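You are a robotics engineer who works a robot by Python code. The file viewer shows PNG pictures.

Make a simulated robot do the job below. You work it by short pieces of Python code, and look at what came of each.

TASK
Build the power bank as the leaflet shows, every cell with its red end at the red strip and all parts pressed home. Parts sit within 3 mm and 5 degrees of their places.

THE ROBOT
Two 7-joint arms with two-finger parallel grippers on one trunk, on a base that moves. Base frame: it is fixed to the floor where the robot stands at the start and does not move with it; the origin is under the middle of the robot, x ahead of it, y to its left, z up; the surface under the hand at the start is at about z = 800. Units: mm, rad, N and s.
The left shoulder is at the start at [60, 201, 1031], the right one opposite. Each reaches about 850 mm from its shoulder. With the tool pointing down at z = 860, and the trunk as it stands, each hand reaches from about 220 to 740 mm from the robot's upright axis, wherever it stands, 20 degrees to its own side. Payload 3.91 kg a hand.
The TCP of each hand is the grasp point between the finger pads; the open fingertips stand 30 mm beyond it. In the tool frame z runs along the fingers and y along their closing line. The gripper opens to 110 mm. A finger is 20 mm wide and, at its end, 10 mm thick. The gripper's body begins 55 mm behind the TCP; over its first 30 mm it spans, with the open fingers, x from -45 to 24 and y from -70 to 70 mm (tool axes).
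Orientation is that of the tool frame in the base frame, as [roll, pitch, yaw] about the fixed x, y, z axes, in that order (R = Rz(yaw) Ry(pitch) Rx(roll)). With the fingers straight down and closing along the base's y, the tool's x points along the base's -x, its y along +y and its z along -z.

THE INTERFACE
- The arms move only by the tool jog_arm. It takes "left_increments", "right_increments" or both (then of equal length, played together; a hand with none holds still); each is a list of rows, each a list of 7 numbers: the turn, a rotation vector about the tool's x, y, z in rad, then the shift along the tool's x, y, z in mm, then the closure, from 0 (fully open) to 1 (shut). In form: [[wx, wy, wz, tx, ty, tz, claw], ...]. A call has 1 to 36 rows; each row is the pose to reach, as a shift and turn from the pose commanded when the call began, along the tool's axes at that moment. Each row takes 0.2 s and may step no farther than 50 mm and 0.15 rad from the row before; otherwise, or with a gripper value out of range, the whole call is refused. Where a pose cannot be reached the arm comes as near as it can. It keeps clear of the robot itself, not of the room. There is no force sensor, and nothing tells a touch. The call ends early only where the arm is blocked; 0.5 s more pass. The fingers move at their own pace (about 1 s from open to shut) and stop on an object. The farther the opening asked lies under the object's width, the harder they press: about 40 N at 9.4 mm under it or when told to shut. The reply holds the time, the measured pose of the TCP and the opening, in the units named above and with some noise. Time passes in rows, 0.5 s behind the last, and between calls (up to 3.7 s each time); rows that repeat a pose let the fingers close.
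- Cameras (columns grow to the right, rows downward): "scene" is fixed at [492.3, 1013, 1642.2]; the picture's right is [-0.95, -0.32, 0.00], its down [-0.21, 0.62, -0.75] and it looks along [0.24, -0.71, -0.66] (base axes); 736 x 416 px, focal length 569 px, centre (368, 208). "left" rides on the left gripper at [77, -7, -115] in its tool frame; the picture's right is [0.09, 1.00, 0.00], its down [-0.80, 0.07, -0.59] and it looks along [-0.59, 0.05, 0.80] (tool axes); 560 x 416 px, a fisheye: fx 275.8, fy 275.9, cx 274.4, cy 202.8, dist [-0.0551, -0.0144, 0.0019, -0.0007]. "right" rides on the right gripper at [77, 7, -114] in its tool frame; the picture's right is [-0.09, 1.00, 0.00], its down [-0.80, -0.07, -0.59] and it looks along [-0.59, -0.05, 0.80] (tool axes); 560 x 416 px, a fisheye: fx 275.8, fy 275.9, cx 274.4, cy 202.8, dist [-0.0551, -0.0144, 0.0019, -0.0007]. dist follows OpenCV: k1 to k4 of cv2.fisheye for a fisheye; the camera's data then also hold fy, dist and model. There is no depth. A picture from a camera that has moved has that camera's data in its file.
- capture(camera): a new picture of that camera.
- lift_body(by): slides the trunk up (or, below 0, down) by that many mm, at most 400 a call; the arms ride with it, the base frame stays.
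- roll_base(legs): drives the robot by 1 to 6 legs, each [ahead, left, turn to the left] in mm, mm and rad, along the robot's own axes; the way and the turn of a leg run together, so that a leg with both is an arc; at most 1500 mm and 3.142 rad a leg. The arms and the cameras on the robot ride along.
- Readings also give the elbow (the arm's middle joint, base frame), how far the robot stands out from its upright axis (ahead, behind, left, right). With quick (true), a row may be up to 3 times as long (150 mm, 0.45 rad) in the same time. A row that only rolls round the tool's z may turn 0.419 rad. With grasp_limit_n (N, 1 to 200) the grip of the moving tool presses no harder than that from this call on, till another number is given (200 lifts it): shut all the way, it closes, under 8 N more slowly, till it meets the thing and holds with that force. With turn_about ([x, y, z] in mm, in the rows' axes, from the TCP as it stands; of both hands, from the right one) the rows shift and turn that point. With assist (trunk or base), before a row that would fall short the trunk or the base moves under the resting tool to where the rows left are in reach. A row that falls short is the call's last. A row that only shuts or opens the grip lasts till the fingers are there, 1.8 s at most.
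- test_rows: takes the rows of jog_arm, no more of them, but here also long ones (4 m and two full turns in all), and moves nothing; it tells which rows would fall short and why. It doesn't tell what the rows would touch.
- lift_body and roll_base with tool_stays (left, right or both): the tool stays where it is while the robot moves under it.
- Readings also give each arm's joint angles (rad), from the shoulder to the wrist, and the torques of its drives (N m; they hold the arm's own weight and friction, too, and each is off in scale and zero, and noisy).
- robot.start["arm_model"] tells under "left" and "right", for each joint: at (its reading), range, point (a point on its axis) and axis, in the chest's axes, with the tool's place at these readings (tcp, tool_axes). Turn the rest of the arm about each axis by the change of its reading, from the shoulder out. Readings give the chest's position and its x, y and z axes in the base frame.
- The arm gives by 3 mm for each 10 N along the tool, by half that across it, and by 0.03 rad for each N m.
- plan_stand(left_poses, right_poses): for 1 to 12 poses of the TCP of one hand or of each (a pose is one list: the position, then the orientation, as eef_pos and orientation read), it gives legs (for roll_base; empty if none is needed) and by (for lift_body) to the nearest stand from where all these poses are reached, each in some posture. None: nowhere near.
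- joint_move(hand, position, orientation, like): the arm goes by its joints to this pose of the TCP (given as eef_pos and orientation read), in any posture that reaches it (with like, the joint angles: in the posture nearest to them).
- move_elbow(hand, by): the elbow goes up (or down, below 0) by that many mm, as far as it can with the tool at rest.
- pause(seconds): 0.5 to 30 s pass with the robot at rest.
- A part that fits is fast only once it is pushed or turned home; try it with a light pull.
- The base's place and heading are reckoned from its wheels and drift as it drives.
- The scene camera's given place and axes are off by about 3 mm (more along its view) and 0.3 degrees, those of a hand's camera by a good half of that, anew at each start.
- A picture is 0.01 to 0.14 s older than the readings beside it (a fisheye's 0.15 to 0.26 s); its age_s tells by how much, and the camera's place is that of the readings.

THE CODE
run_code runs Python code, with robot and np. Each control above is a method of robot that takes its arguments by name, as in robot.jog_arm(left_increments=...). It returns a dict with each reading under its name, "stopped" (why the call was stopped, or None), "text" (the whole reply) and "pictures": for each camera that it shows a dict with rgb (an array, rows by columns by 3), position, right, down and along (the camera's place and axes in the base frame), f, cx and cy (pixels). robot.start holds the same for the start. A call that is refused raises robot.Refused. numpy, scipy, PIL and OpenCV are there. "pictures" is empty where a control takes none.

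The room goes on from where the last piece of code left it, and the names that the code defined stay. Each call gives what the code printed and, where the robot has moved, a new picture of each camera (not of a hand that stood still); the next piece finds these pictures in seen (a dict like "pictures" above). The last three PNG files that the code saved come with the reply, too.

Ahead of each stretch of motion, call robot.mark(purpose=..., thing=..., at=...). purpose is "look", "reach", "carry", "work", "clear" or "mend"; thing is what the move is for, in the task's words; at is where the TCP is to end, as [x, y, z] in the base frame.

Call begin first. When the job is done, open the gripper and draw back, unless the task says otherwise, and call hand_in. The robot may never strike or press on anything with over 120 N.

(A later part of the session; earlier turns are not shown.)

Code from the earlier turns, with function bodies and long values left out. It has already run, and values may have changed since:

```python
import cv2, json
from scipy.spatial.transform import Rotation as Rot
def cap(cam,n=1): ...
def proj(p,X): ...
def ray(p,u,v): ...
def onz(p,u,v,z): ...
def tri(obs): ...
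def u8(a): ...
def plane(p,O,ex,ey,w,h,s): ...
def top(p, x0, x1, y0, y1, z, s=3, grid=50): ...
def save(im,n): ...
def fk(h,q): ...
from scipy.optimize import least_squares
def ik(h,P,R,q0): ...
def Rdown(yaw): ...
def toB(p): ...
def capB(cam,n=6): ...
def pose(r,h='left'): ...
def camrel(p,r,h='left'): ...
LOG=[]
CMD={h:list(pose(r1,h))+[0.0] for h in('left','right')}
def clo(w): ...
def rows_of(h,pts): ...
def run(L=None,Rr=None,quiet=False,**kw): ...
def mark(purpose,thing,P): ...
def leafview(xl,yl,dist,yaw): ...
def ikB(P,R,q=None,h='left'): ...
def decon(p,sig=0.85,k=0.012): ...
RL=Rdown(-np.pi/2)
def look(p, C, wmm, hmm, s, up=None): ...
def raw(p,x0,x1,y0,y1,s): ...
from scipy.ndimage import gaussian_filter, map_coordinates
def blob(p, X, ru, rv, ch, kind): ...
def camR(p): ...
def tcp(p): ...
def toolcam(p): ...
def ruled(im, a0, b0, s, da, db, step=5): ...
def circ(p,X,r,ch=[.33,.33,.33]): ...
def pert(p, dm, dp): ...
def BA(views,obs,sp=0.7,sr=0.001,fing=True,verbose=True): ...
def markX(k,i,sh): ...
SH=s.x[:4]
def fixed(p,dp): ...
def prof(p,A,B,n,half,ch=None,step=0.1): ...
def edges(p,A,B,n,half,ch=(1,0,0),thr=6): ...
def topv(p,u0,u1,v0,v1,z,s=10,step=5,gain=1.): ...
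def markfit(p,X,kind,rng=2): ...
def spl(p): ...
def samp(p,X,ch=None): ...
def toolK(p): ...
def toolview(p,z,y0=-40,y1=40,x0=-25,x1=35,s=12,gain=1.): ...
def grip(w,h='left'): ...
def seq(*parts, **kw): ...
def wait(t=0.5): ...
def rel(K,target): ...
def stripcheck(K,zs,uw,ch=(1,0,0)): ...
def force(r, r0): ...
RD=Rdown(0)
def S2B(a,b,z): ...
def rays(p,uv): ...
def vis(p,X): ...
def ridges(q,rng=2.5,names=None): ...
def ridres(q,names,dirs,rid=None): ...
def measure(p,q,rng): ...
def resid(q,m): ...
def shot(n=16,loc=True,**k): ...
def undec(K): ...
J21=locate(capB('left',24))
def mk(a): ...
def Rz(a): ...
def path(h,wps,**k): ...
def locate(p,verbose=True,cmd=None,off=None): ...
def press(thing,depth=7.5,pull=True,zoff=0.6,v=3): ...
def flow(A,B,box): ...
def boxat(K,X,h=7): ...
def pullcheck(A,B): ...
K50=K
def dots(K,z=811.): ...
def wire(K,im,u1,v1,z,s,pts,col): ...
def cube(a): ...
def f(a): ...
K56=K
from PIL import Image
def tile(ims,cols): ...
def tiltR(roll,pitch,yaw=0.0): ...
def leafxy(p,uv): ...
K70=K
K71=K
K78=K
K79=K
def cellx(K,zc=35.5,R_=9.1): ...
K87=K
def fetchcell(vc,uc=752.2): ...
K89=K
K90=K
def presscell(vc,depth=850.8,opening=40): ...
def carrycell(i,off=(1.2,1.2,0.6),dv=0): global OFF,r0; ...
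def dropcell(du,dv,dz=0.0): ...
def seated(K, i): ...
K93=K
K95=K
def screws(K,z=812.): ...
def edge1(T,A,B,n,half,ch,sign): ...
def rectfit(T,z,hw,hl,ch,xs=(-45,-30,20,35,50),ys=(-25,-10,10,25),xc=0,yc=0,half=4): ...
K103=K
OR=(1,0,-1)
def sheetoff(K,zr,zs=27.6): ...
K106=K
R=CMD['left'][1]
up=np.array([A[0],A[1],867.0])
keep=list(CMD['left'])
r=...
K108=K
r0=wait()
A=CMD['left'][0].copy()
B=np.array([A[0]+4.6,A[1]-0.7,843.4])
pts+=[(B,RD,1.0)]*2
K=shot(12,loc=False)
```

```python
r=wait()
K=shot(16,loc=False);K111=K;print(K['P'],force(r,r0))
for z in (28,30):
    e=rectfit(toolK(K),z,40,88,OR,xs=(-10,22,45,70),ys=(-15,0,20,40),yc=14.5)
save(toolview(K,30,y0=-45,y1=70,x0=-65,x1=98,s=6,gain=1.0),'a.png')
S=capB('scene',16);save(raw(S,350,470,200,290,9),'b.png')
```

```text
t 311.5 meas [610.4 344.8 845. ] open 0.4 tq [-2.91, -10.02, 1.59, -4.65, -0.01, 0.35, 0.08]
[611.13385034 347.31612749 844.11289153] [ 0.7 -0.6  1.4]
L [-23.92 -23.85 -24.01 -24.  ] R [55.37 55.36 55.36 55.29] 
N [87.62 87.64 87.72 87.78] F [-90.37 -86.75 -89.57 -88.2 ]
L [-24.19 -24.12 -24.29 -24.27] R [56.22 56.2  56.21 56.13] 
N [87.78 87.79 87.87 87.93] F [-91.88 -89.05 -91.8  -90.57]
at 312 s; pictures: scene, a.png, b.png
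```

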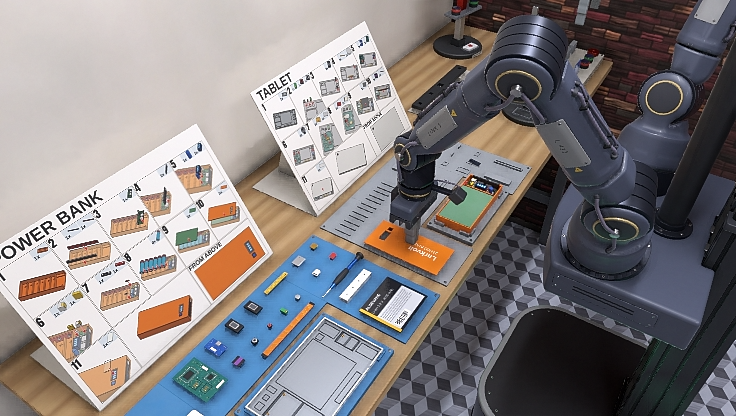

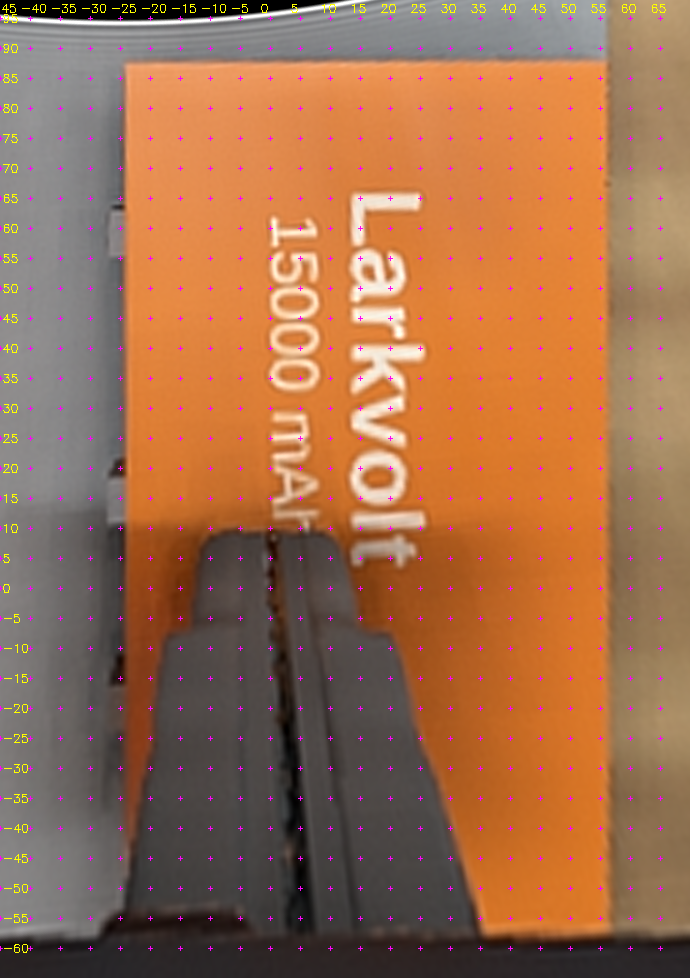

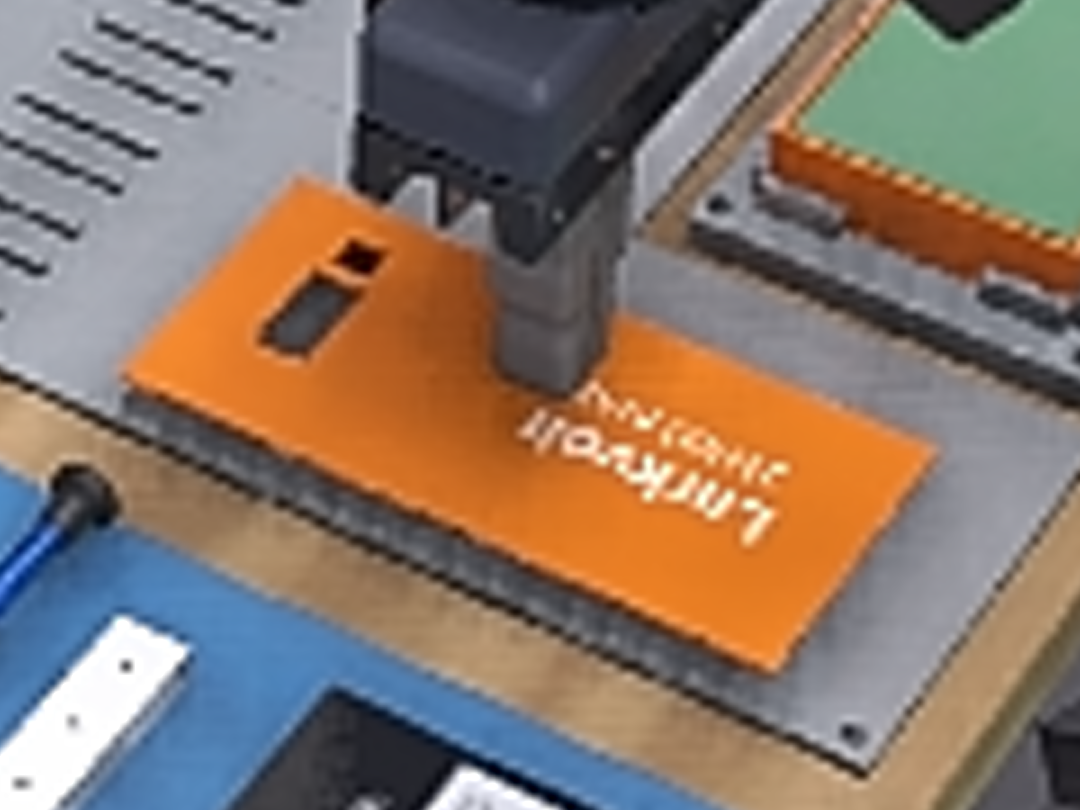

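```python
save(toolview(K111,31.5,y0=-45,y1=-10,x0=-55,x1=70,s=10,gain=2.0),'a.png')
# lid height from its width, against the shell's rim seen with the same edge finder
for z in (29,29.5):
    T=toolK(K111);print(z,[round(edge1(T,[x-5,56,z],[x+5,56,z],[0,1,0],3,OR,-1)[0]-edge1(T,[x-5,-24,z],[x+5,-24,z],[0,1,0],3,OR,1)[0],2) for x in (30,45,72)])
for k_ in (K93,K90,K87):
    print([round(edge1(k_,[598.7,v-5,835.5],[598.7,v+5,835.5],[1,0,0],3,OR,-1)[0]-edge1(k_,[518.7,v-5,835.5],[518.7,v+5,835.5],[1,0,0],3,OR,1)[0],2) for v in (k_['P'][1]+30,k_['P'][1]+45,k_['P'][1]+60)])
```

```text
29 [79.69, 79.93, 79.85]
29.5 [79.97, 80.21, 80.12]
[79.44, 79.49, 79.51]
[79.56, 79.61, 79.65]
[79.47, 79.48, 79.52]
at 312 s; pictures: a.png
```

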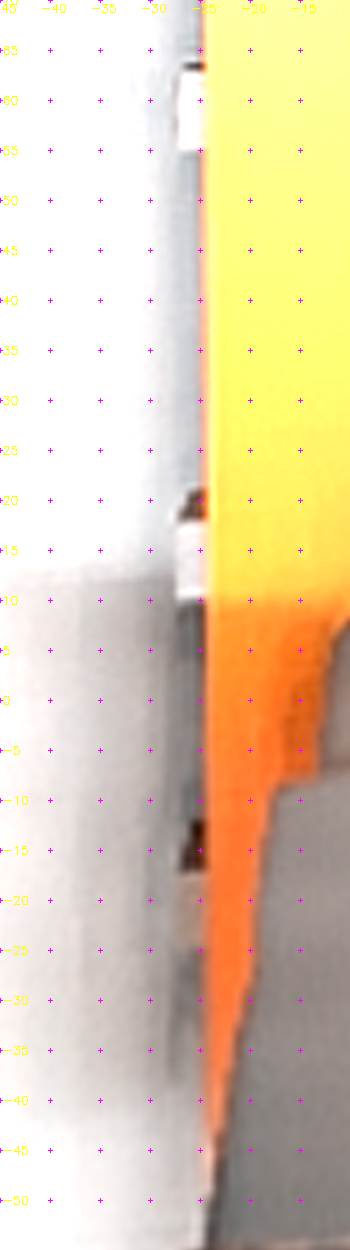

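```python
A=CMD['left'][0].copy()
B=np.array([A[0]+3.5,A[1]+15.8,840.7]);up=np.array([B[0],B[1],850.0])
mark('mend','lid',B)
pts=path('left',[dict(P=A+[0,0,6],v=10),dict(P=up,c=clo(88),v=6)])
pts+=[(up,RD,clo(88))]
r=run(pts,quiet=True);print(r['left_opening'])
if r['left_opening']>86:
    run(path('left',[dict(P=B,v=6)]),quiet=True)
r0=wait()
K=shot(16,loc=False);K112=K;print(K['P'])
e=rectfit(toolK(K),26.7,40,91,OR,xs=(-40,-28,25,45,70),ys=(-25,-10,10,25),half=3)
save(toolview(K,26.7,y0=-55,y1=55,x0=-60,x1=98,s=6,gain=1.3),'a.png')
```

```text
87.7
t 314.9 meas [614.3 361.  841.4] open 87.7 tq [-3.3, -11.03, 2.14, -5.2, 0.07, 0.2, 0.07]
[615.38838126 359.49889972 841.46688651]
L [-37.9  -38.02 -38.13 -38.19 -38.31] R [42.14 42.07 42.14 42.12 42.09] 
N [91.89 91.95 92.02 92.02] F [-89.17 -93.63 -93.79 -93.55]
at 315 s; pictures: scene, left, a.png
```

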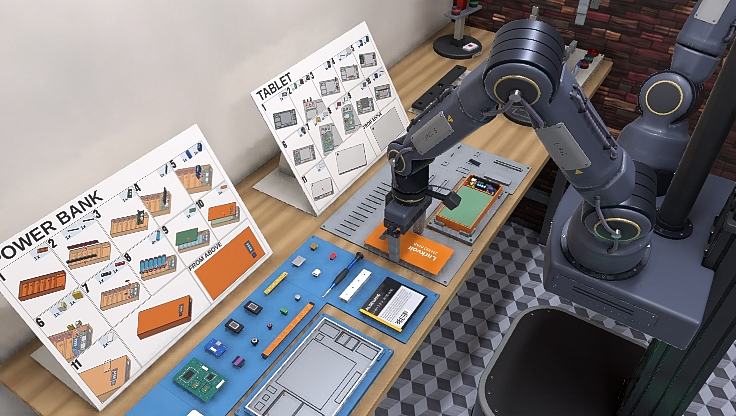

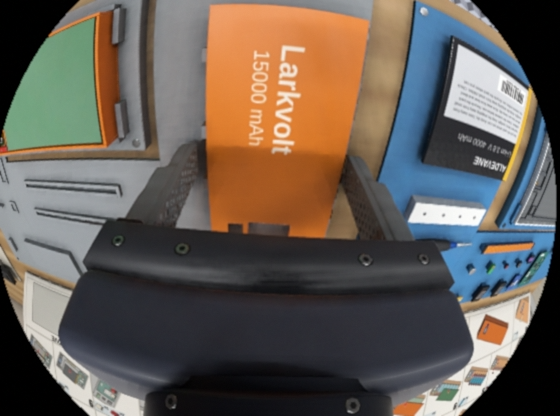

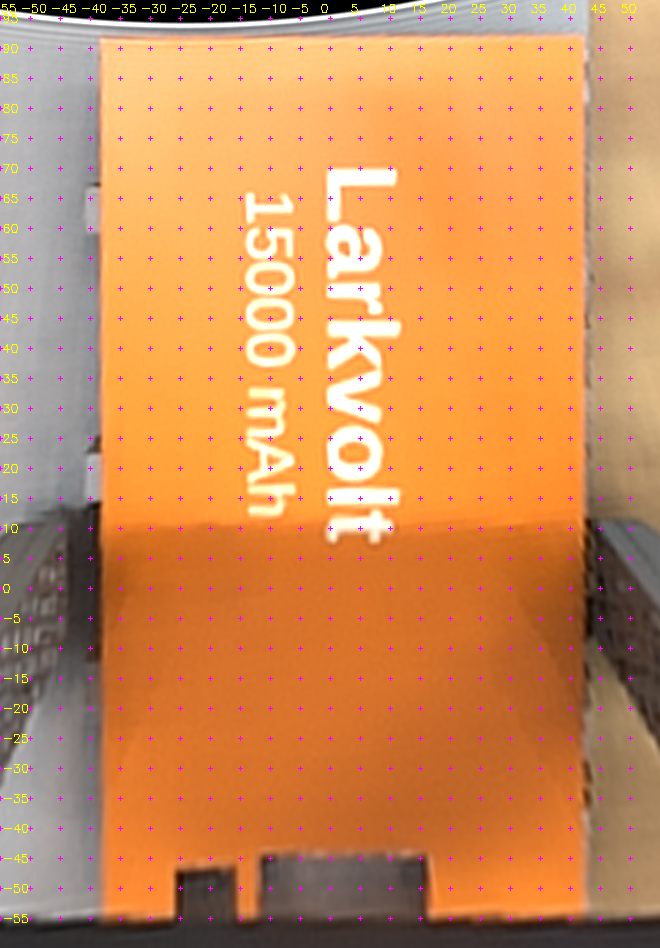

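```python
A=CMD['left'][0].copy()
B=A+[0,1.7,0]
r=run([(B,RD,CMD['left'][2]),(B,RD,clo(71)),(B,RD,clo(71))],grasp_limit_n=25)
K=shot(12,loc=False);K113=K;print(K['P'])
e=rectfit(toolK(K),26.5,40,91,OR,xs=(-40,-28,25,45,70),ys=(-25,-10,10,25),half=3)
save(toolview(K,26.5,y0=-55,y1=55,x0=-60,x1=98,s=5,gain=1.1),'a.png')
```

```text
t 316.2 rows 3 cmd [615.6 362.1 840.7] meas [613.4 362.  842.2] rot err [-0.0026  0.002  -0.0016] open 79.1 tq [-3.84, -10.36, 2.14, -5.23, -0.02, 0.03, 0.13]
[616.01346487 362.13297388 841.50913298]
L [-40.09 -40.08 -40.23 -40.24 -40.31] R [39.83 39.8  39.94 39.96 39.93] 
N [92.27 92.29 92.34 92.31] F [-92.42 -89.08 -91.88 -91.08]
at 316 s; pictures: scene, left, a.png
```

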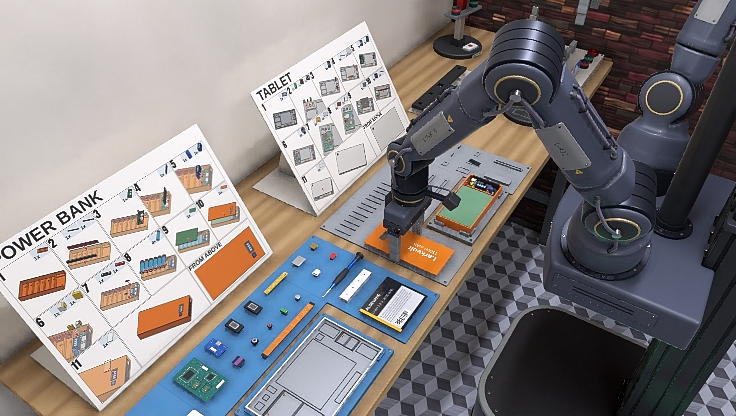

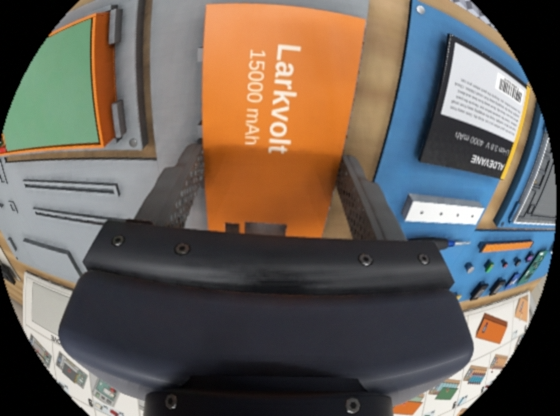

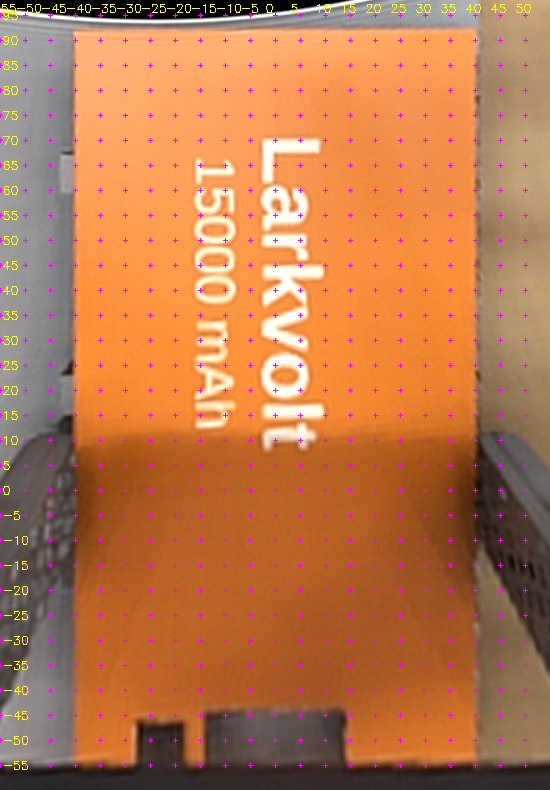

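```python
for k_ in (K90,K93,K95,K106,K108):
    print(np.round(k_['P'],1),np.round(blob(k_,[510.5,275.3,812],5,5,(0.33,0.33,0.33),3.0),2))
A=CMD['left'][0].copy()
OFF=np.array([1.1,1.0,0.6])
B=np.array([558.85,174.7,868.5])-OFF
RP=Rdown(-np.pi/2+SH[3]-0.0015)
mark('carry','lid',B-[0,0,4.5])
run(path('left',[dict(P=A+[0,0,16],v=12),dict(P=[610,345,888],v=25),dict(P=[585,262,895],R=Rdown(-np.pi/4)),dict(P=B+[0,0,18],R=RP),dict(P=B,v=7)],w=0.13))
r0=wait()
K=shot(16,loc=False);K114=K;print(K['P'])
e=rectfit(toolK(K),26.5,40,91,OR,xs=(-40,-28,25,45,70),ys=(-25,-10,10,25),half=3)
Image.fromarray(np.clip(K['rgb'],0,255).astype(np.uint8)).resize((1120,832),Image.BICUBIC).save('c.png')
```

```text
[558.6 169.1 865.8] [513.49 277.08 812.  ]
[559.2 189.1 865.4] [510.4  275.44 812.  ]
[558.2 211.  866.6] [510.44 275.25 812.  ]
[559.5 205.2 865.5] [510.54 275.06 812.  ]
[559.  204.8 862.5] [510.86 275.39 812.  ]
t 320.6 rows 19 cmd [557.8 173.7 867.9] meas [557.1 173.  868.8] rot err [-0.003   0.0026 -0.0017] open 79.1 tq [-2.93, -8.89, 2.74, -5.24, -0.03, 0.15, 0.09]
t 321.1 meas [557.2 173.1 868.8] open 79.1 tq [-3.34, -9.37, 2.88, -5.0, 0.03, 0.21, 0.07]
[557.76002263 173.16108881 868.84786087]
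L [-39.99 -39.97 -40.16 -40.24 -40.27] R [40.06 40.03 40.09 40.11 40.08] 
N [92.43 92.45 92.53 92.61] F [-92.65 -90.7  -92.18 -90.99]
at 321 s; pictures: scene, left, c.png
```

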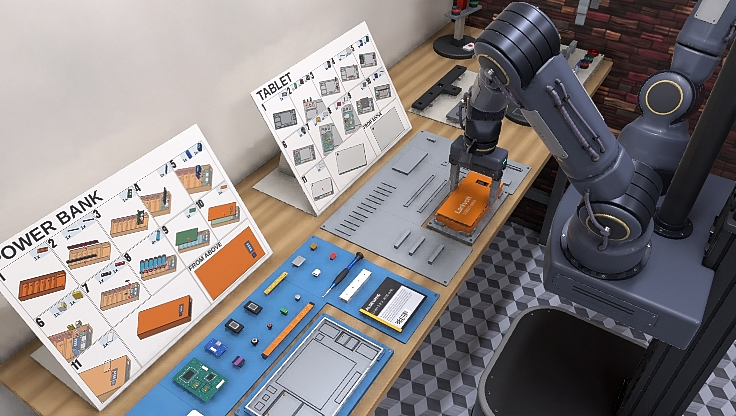

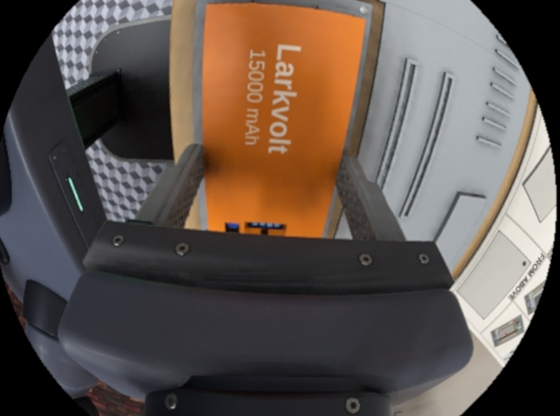

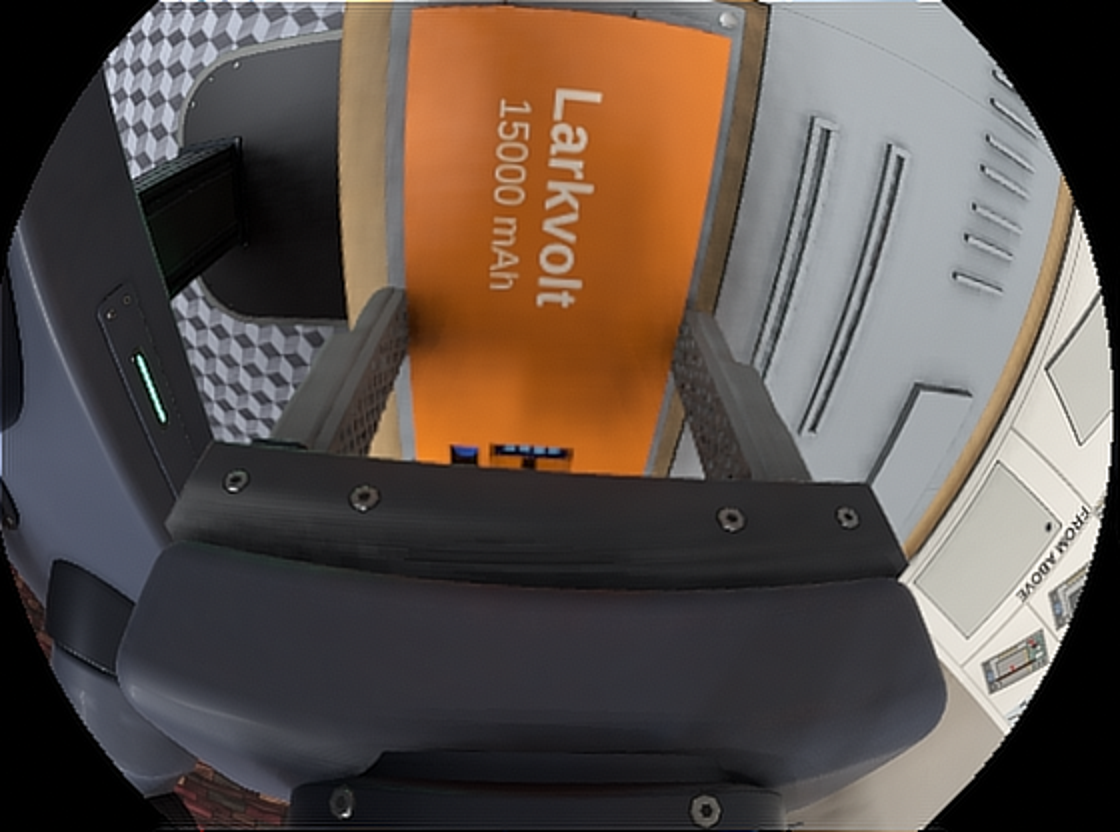

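```python
PATCH=[(607,275,812,5,5),(612,245,812,3.5,8),(612,222,812,3.5,8),(612,120,812,3,7),(505.5,255,812,3.5,8),(505.5,225,812,3.5,8),(505.5,120,812,3,7),
       (622,250,804,5,8),(647,249,807,8,8),(681,249,807,8,8),(647,200,807,7,8),(681,170,807,7,8),(681,124,807,8,8),(735,204,807,9,7),(735,238,807,9,7),(735,270,807,9,7),(714,148,809,9,9),(480,235,800,7,8)]
def register(Kn,Kr,patches=PATCH,x0=None,verbose=True):
    def sm(K):
        q=dict(K);q['rgb']=cv2.GaussianBlur(K['rgb'].astype(np.float32),(0,0),0.7);return q
    Kn_=sm(Kn);Kr_=sm(Kr);G=[]
    for u,v,z,a,b in patches:
        gu,gv=np.meshgrid(np.arange(-a,a+.01,.6),np.arange(-b,b+.01,.6),indexing='ij');G.append(np.stack([u+gu,v+gv,z+0*gu],-1).reshape(-1,3))
    def val(K,X):
        uv=proj(K,X);g=K['rgb'].mean(-1);I=map_coordinates(g,[uv[:,1],uv[:,0]],order=1,mode='nearest')
        A=np.c_[np.ones(len(X)),X[:,:2]-X[:,:2].mean(0)];I=I-A@np.linalg.lstsq(A,I,rcond=None)[0];return I/(np.linalg.norm(I)+1e-6)
    ref=[val(Kr_,X) for X in G]
    def moved(x):
        q=dict(Kn_);Rm=Rot.from_rotvec(x[3:]*0.003).as_matrix();P=Kn['P']+x[:3]
        q['position']=P+Rm@(Kn['position']-Kn['P'])
        for k in('right','down','along'):q[k]=Rm@Kn[k]
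        q['P']=P;q['R']=Rm@Kn['R'];return q
    x=np.zeros(6) if x0 is None else np.r_[x0,0,0,0];w=np.ones(len(G))
    for it in range(3):
        f=lambda x:np.concatenate([x[:3]/2.,x[3:]/1.0]+[8*w[i]*(val(moved(x),X)-ref[i]) for i,X in enumerate(G)])
        x=least_squares(f,x,diff_step=None,x_scale=1.,jac='3-point').x
        c=np.array([val(moved(x),X)@ref[i] for i,X in enumerate(G)]);w=np.clip((c-0.6)/0.3,0.02,1)
    q=moved(x);q['rgb']=Kn['rgb']
    if verbose: print('P',np.round(q['P'],2),'rot',np.round(Rot.from_matrix(q['R']@RL.T).as_rotvec()*1000,1),'ncc',np.round(c,2))
    return q
x0=CMD['left'][0]+OFF-K114['P']
Q=[register(K114,k_,x0=x0) for k_ in (K89,K90,K93)]
save(toolview(Q[1],26.3,y0=-35,y1=22,x0=-58,x1=-38,s=20,gain=1.5),'a.png')
```

```text
P [558.79 174.06 867.85] rot [-4.   0.8 -3.2] ncc [ 0.6   0.67  0.52  0.09  0.11 -0.03 -0.04  0.98  0.98  0.99  0.98  0.98
  0.97  0.98  0.97  0.44 -0.45  0.99]
P [558.78 174.05 867.95] rot [-3.8  1.2 -3.4] ncc [ 0.67  0.66  0.57  0.07  0.71  0.41  0.15  0.98  0.99  0.99  0.98  0.97
  0.97  0.98  0.96  0.42 -0.42  0.99]
P [558.78 173.8  867.89] rot [-3.2  1.8 -3.4] ncc [ 0.96  0.7   0.54  0.58  0.13  0.11  0.32  0.98  0.97  0.98  0.97  0.97
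  0.85  0.96  0.96  0.94 -0.42  0.99]
at 321 s; pictures: a.png
```

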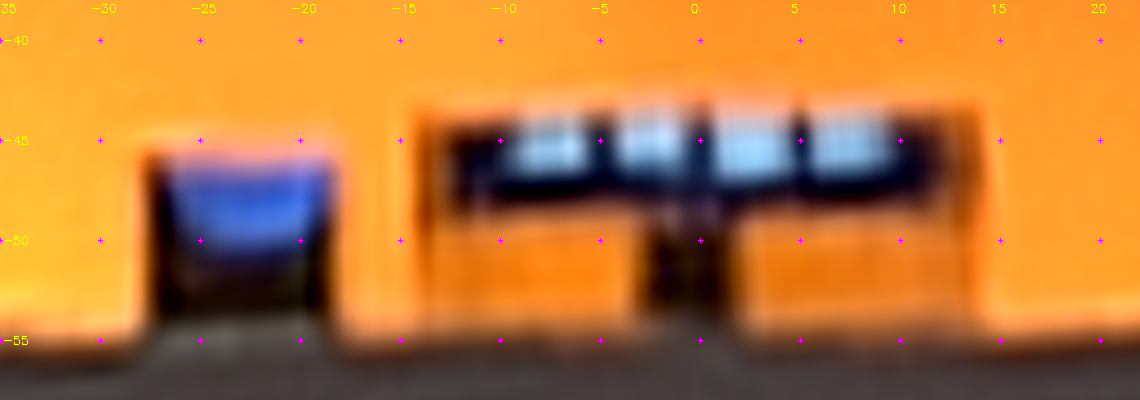

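```python
A=CMD['left'][0].copy()
B=A+[0,1.15,-3.2]
seq([dict(P=A+[0,1.15,-0.3],v=1.2),dict(P=B,v=1.5)],quiet=True)
r=wait();print('F',force(r,r0))
K=shot(16,loc=False);K115=K
PATCH=[p_ for i,p_ in enumerate(PATCH) if i in (0,7,8,9,10,11,12,13,14,17)]
Q=[register(K,k_,patches=PATCH,x0=CMD['left'][0]+[1,0.3,0]-K['P']) for k_ in (K90,K93)]
save(toolview(Q[0],26.3,y0=-35,y1=22,x0=-58,x1=-38,s=20,gain=1.5),'a.png')
```

```text
t 322.9 meas [557.3 173.9 864.9] open 79.1 tq [-3.26, -9.64, 2.82, -4.9, 0.04, 0.19, 0.07]
F [0.  0.  0.1]
P [559.11 175.2  865.  ] rot [-2.4  1.  -3. ] ncc [0.66 0.98 0.99 0.99 0.97 0.98 0.96 0.96 0.97 1.  ]
P [559.22 174.88 864.85] rot [-1.8  2.  -2.8] ncc [0.96 0.98 0.97 0.98 0.96 0.97 0.85 0.97 0.97 0.99]
at 323 s; pictures: scene, a.png
```

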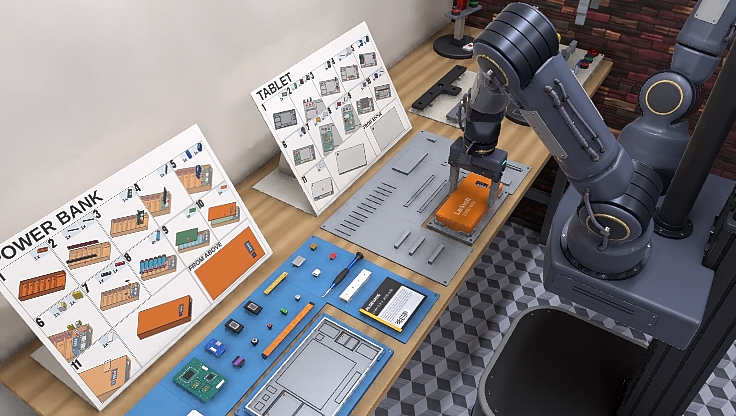

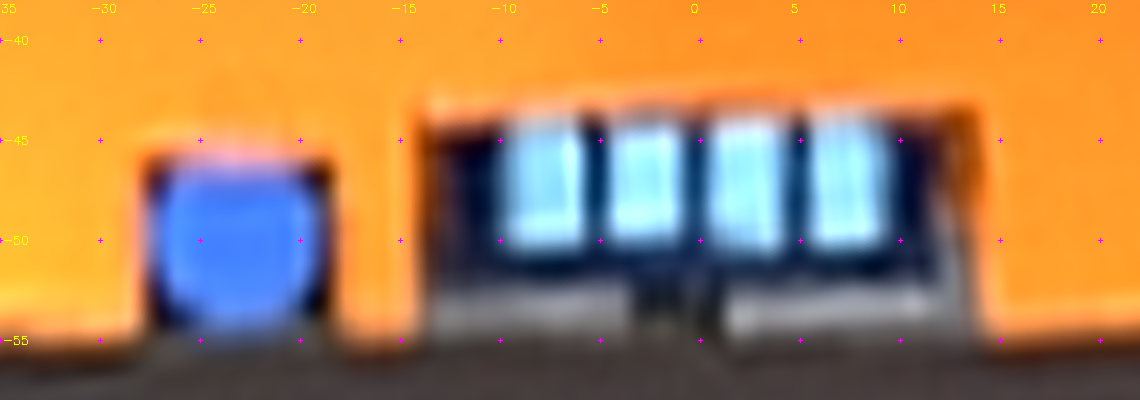

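```python
A=CMD['left'][0].copy()
B=A+[-0.3,0,-2.6]
seq([dict(P=B,v=1.5)],quiet=True)
r=wait();print('F',force(r,r0))
K=shot(16,loc=False);K116=K
Q=[register(K,k_,patches=PATCH,x0=np.array([558.9,175,863.8])-K['P']) for k_ in (K90,K93)]
e=rectfit(toolK(K),26.5,40,91,OR,xs=(-40,-28,25,45,70),ys=(-25,-10,10,25),half=3)
save(toolview(Q[0],26.3,y0=-35,y1=22,x0=-58,x1=-38,s=20,gain=1.5),'a.png')
S=capB('scene',16);save(raw(S,415,520,160,250,10),'b.png')
```

```text
t 324.3 meas [556.8 174.3 864.6] open 79.1 tq [-3.12, -8.56, 2.6, -4.14, 0.18, 0.19, 0.05]
F [0.9 0.5 3.1]
P [558.55 175.22 864.1 ] rot [-2.1 -0.1 -3.2] ncc [0.68 0.99 0.99 0.99 0.98 0.97 0.96 0.96 0.96 1.  ]
P [558.62 174.91 863.98] rot [-1.7  0.7 -2.9] ncc [0.97 0.99 0.97 0.98 0.98 0.98 0.86 0.98 0.97 1.  ]
L [-39.98 -39.99 -40.18 -40.24 -40.26] R [40.05 40.03 40.11 40.11 40.08] 
N [92.27 92.27 92.32 92.3 ] F [-93.61 -93.59 -91.44 -90.9 ]
at 324 s; pictures: scene, a.png, b.png
```

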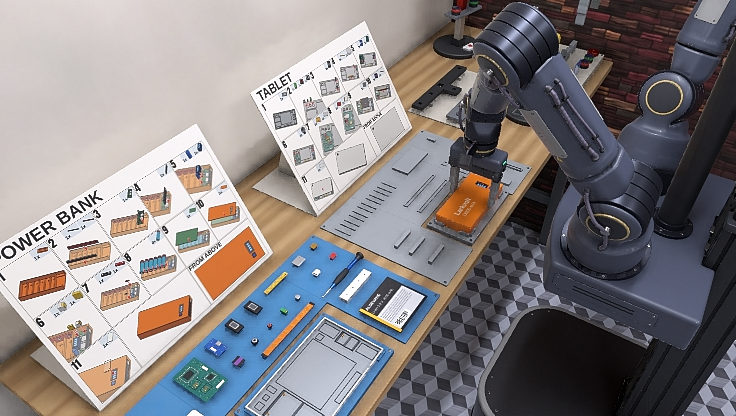

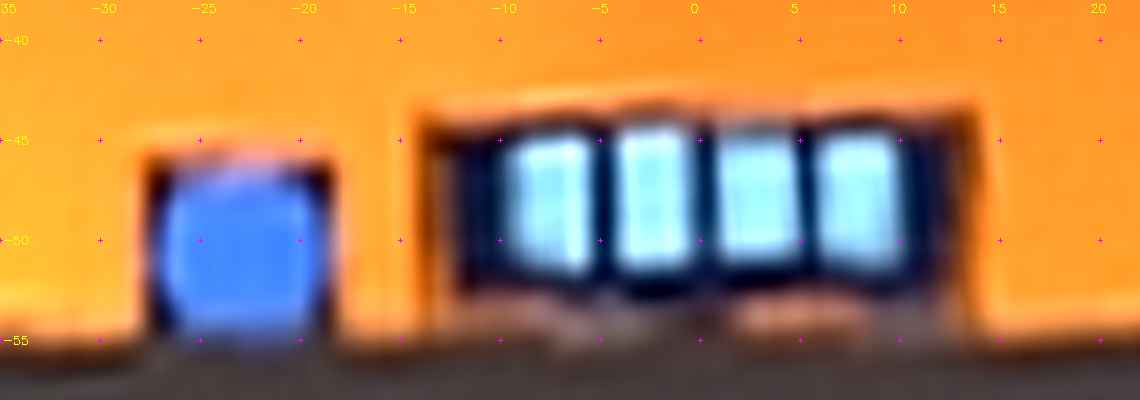

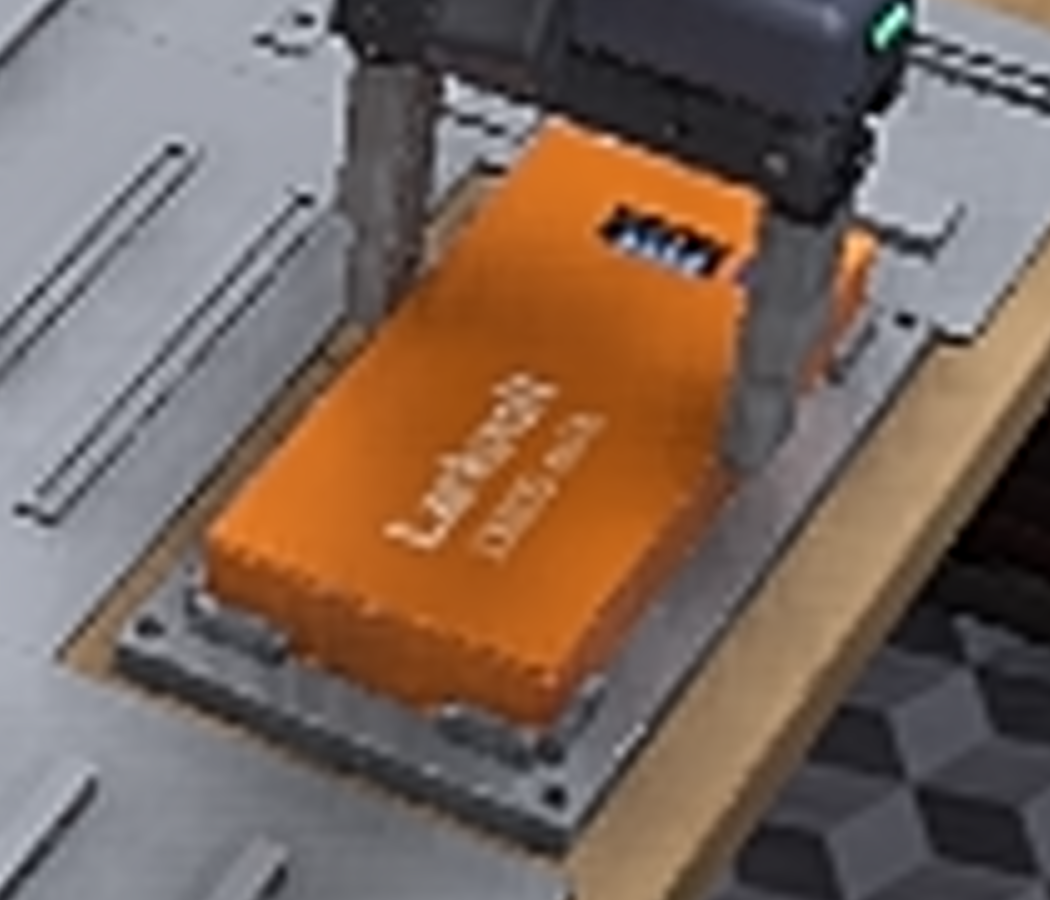

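```python
A=CMD['left'][0].copy();R=CMD['left'][1]
up=np.array([A[0],181.5,871.5]);B=np.array([up[0],up[1],850.0])
mark('work','lid',[up[0],up[1],867])
keep=list(CMD['left'])
pts=[(A+[0,0,1.2],R,clo(85)),(A+[0,0,1.2],R,clo(85))];CMD['left']=list(pts[-1])
pts+=path('left',[dict(P=[A[0],A[1]+2,871.5],v=7),dict(P=up,v=7)])
pts+=[(up,R,clo(44))]*2
CMD['left']=keep
r=run(pts,quiet=True,grasp_limit_n=40);print(r['left_opening']);r0=r
if r['left_opening']<60:
    pts=path('left',[dict(P=B,v=4.5)])
    r=run(pts+[pts[-1]]*2,quiet=True);print('F',force(r,r0),r['left_opening'])
K=shot(16,loc=False);K117=K
Q=[register(K,k_,patches=PATCH,x0=np.array([558.9,182,865.5])-K['P']) for k_ in (K90,K93)]
save(topv(Q[1],510,607,120,280,837.5,s=6,gain=1.0),'a.png')
ims=[]
for n_,p_ in (('K70',K70),('K71',K71),('K78',K78),('K50',K50),('K79',K79),('K103',K103),('J21',J21),('K56',K56)):
    print(n_,np.round(p_['position']))
    ims.append(topv(p_,600,648,0,32,807.8,s=10,step=5,gain=1.3))
save(tile(ims,4),'b.png')
```

```text
43.7
F [-0.6  6.  41.4] 43.4
P [559.05 181.54 865.48] rot [ 2.2 -1.8 -1.9] ncc [0.7  0.99 0.99 0.99 0.98 0.97 0.98 0.97 0.96 0.99]
P [559.08 181.27 865.41] rot [ 2.8 -0.9 -2.1] ncc [0.98 0.98 0.98 0.98 0.98 0.97 0.85 0.97 0.97 1.  ]
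K70 [602. -29. 971.]
K71 [600. -29. 959.]
K78 [597.  10. 958.]
K50 [708.   1. 975.]
K79 [508. 130. 983.]
K103 [741. 170. 955.]
J21 [478.  15. 981.]
K56 [511. 107. 993.]
at 329 s; pictures: scene, left, a.png, b.png
```

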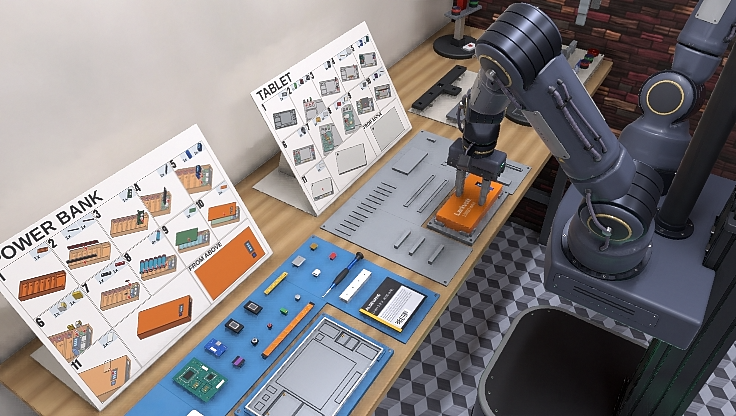

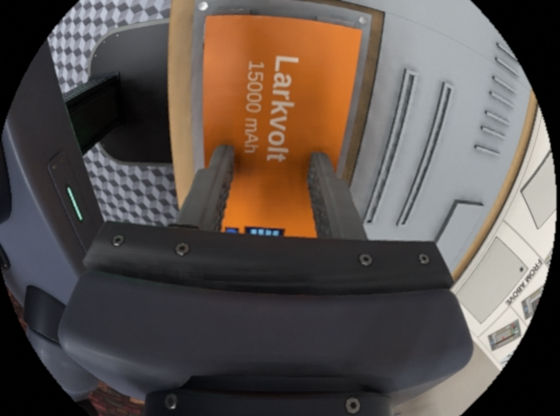

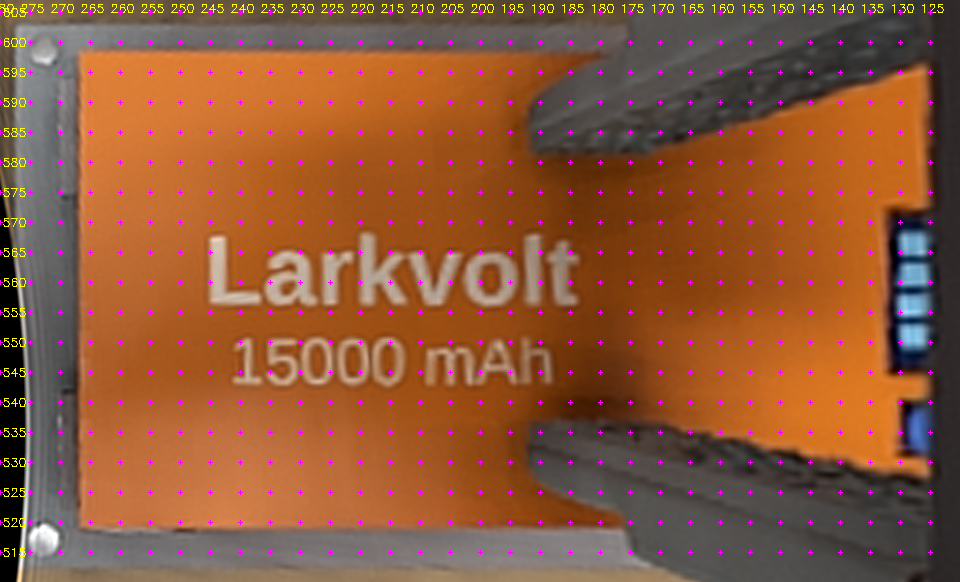

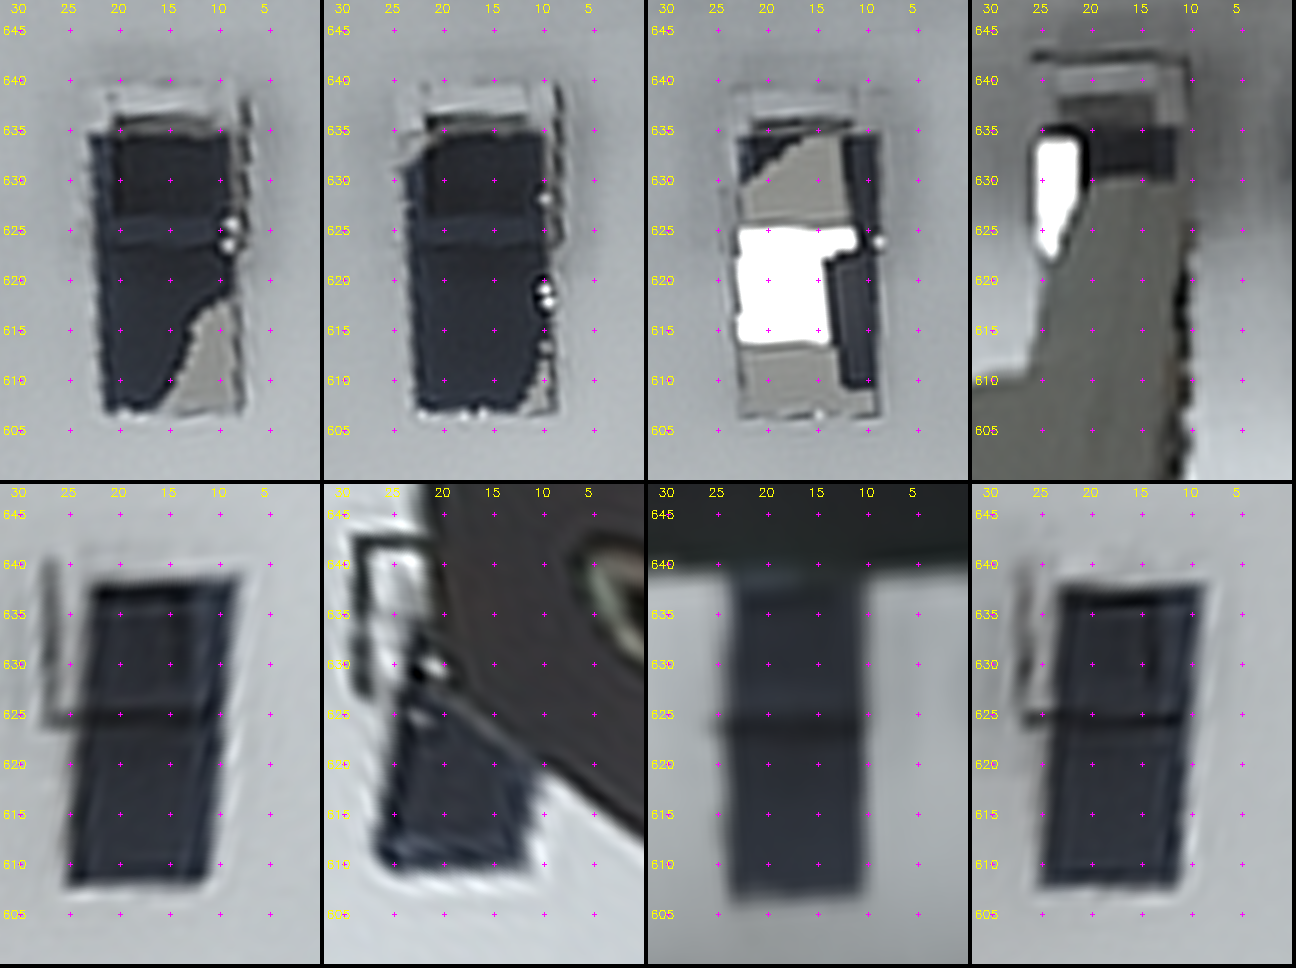

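```python
A=CMD['left'][0].copy()
B=np.array([623.5,14.4,840.0])
mark('reach','window',B-[0,0,2])
run(path('left',[dict(P=[A[0],A[1],880],v=18),dict(P=[595,90,886],R=Rdown(-np.pi/4),c=clo(22)),dict(P=B+[-2,6,26],R=RD),dict(P=B+[0,0,10],v=20),dict(P=B,v=8)],w=0.145))
r0=wait()
K=shot(16,loc=False);K118=K;print(K['P'])
save(toolview(K,30.5,y0=-22,y1=22,x0=-22,x1=25,s=20,gain=1.8),'a.png')
```

```text
t 332.8 rows 16 cmd [623.5  14.4 840. ] meas [620.9  13.9 841.8] rot err [-0.0006 -0.      0.0004] open 22.3 tq [-3.94, -13.55, 2.33, -5.75, 0.04, 0.11, 0.05]
t 333.3 meas [620.9  13.9 841.8] open 22.3 tq [-4.25, -13.12, 2.4, -6.06, 0.05, 0.18, 0.07]
[622.25732189  14.6987173  840.72085049]
at 333 s; pictures: scene, left, a.png
```

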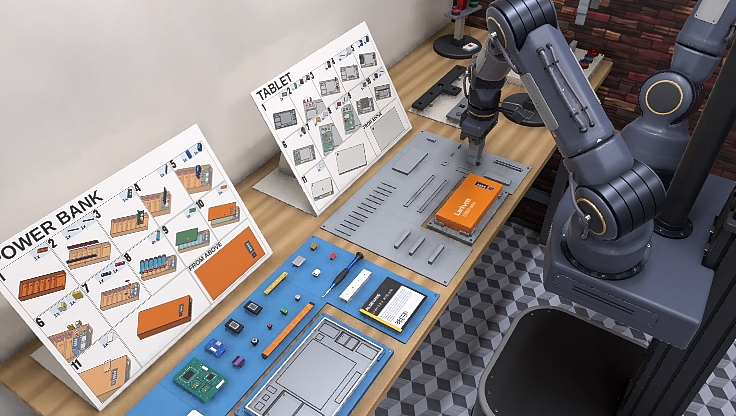

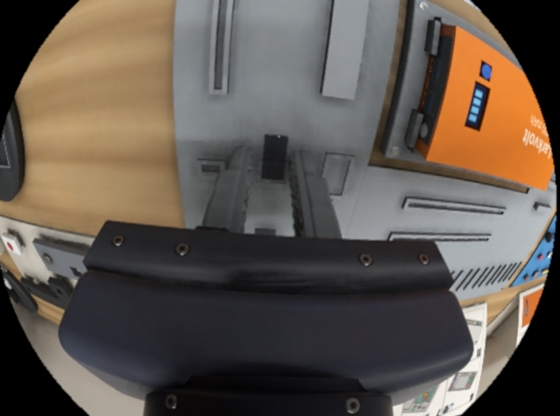

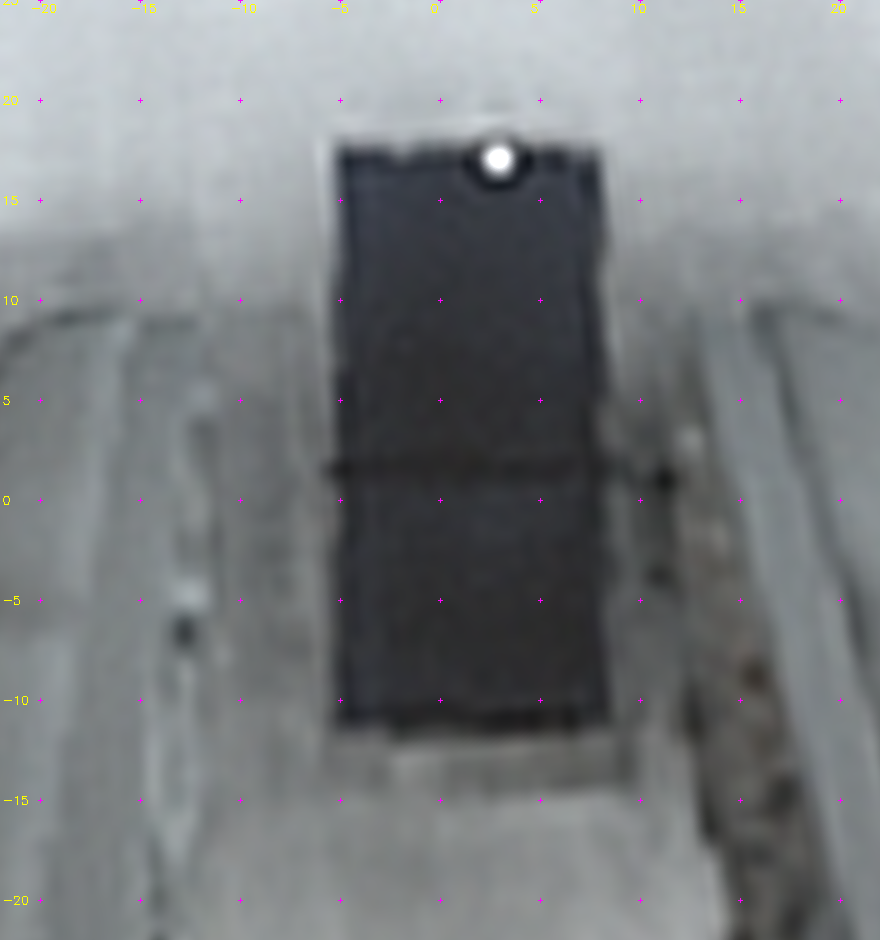

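```python
A=CMD['left'][0].copy()
B=np.array([A[0],A[1]+1.55,837.6])
r=run([((A+B)/2,RD,clo(18)),(B,RD,clo(18)),(B,RD,clo(18)),(B,RD,clo(7)),(B,RD,clo(7))],grasp_limit_n=20)
r=wait();print(force(r,r0))
K=shot(16,loc=False);K119=K;print(K['P'])
save(toolview(K,30.5,y0=-22,y1=22,x0=-22,x1=25,s=20,gain=1.8),'a.png')
```

```text
t 336.3 rows 5 cmd [623.5  16.  837.6] meas [622.8  15.5 840. ] rot err [0.0006 0.004  0.0004] open 13.0 tq [-4.63, -13.0, 2.15, -5.65, -0.03, 0.11, 0.12]
t 336.8 meas [622.6  15.5 839.9] open 13.0 tq [-4.24, -13.32, 2.39, -5.92, 0.06, 0.19, 0.08]
[ 0.1 -0.1 -0.1]
[623.00522686  15.3062854  837.7616349 ]
at 337 s; pictures: scene, left, a.png
```

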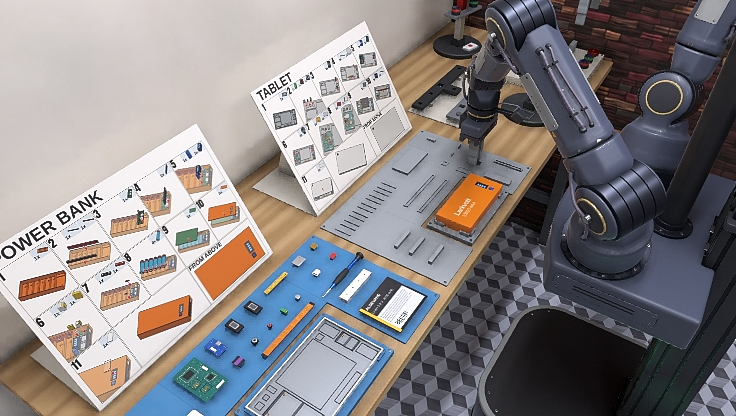

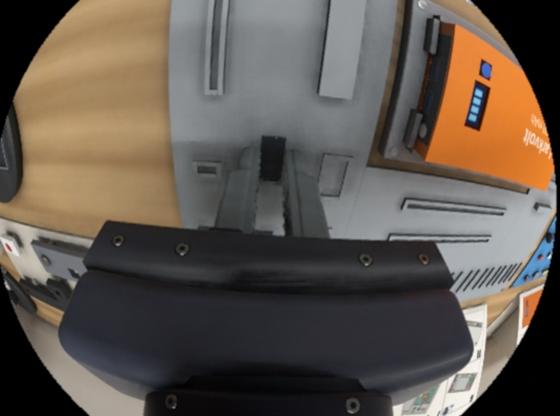

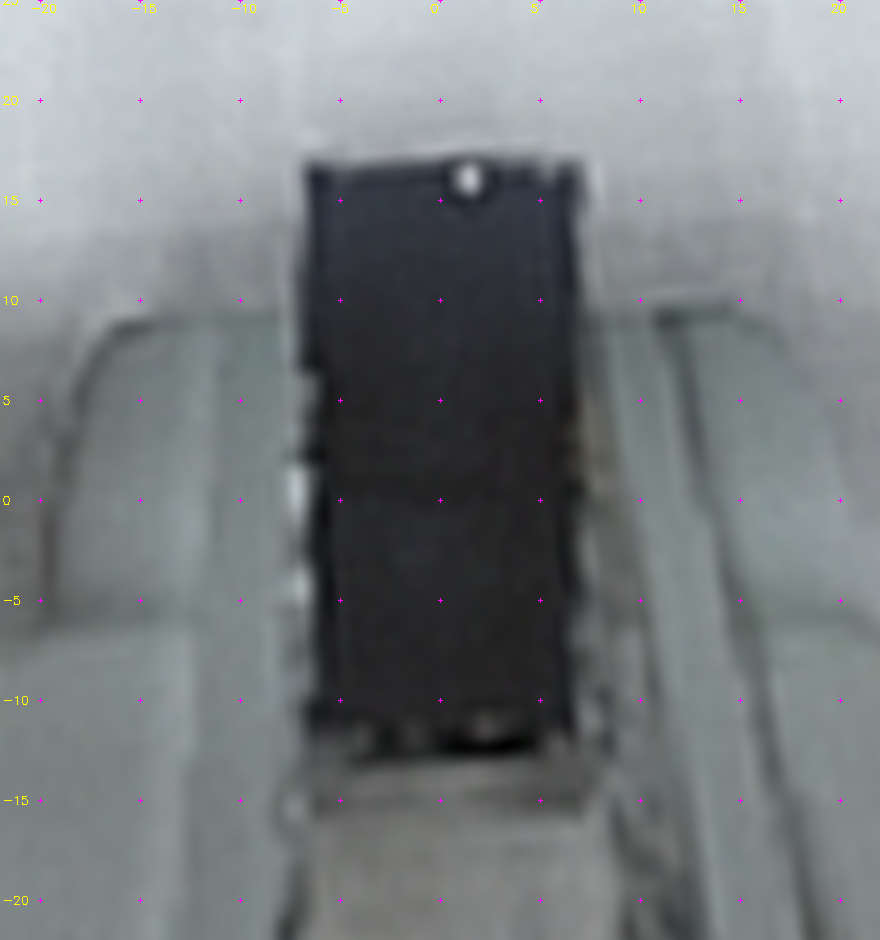

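```python
A=CMD['left'][0].copy()
OFF=np.array([2.5,1.7,0.5])
B=np.array([561.9,125.0,871.5])-OFF
mark('carry','window',B-[0,0,4])
run(path('left',[dict(P=A+[0,0,14],v=10),dict(P=[620,28,880],v=30),dict(P=[565,115,885]),dict(P=B+[0,0,6],v=20),dict(P=B,v=6)]))
r0=wait()
K=shot(16,loc=False);K120=K;print(K['P'])
save(toolview(K,30.5,y0=-22,y1=22,x0=-22,x1=35,s=18,gain=1.3),'a.png')
Image.fromarray(np.clip(K['rgb'],0,255).astype(np.uint8)).resize((1120,832),Image.BICUBIC).save('c.png')
```

```text
t 338.9 rows 8 cmd [559.4 123.3 871. ] meas [557.5 123.7 871.8] rot err [ 0.0006  0.004  -0.0016] open 13.0 tq [-2.7, -9.71, 2.08, -5.57, 0.11, 0.27, 0.02]
t 339.4 meas [557.7 124.  872.2] open 13.0 tq [-3.27, -9.05, 2.0, -5.5, 0.04, 0.18, 0.07]
[557.73704486 123.17773678 873.23955223]
at 339 s; pictures: scene, left, a.png, c.png
```

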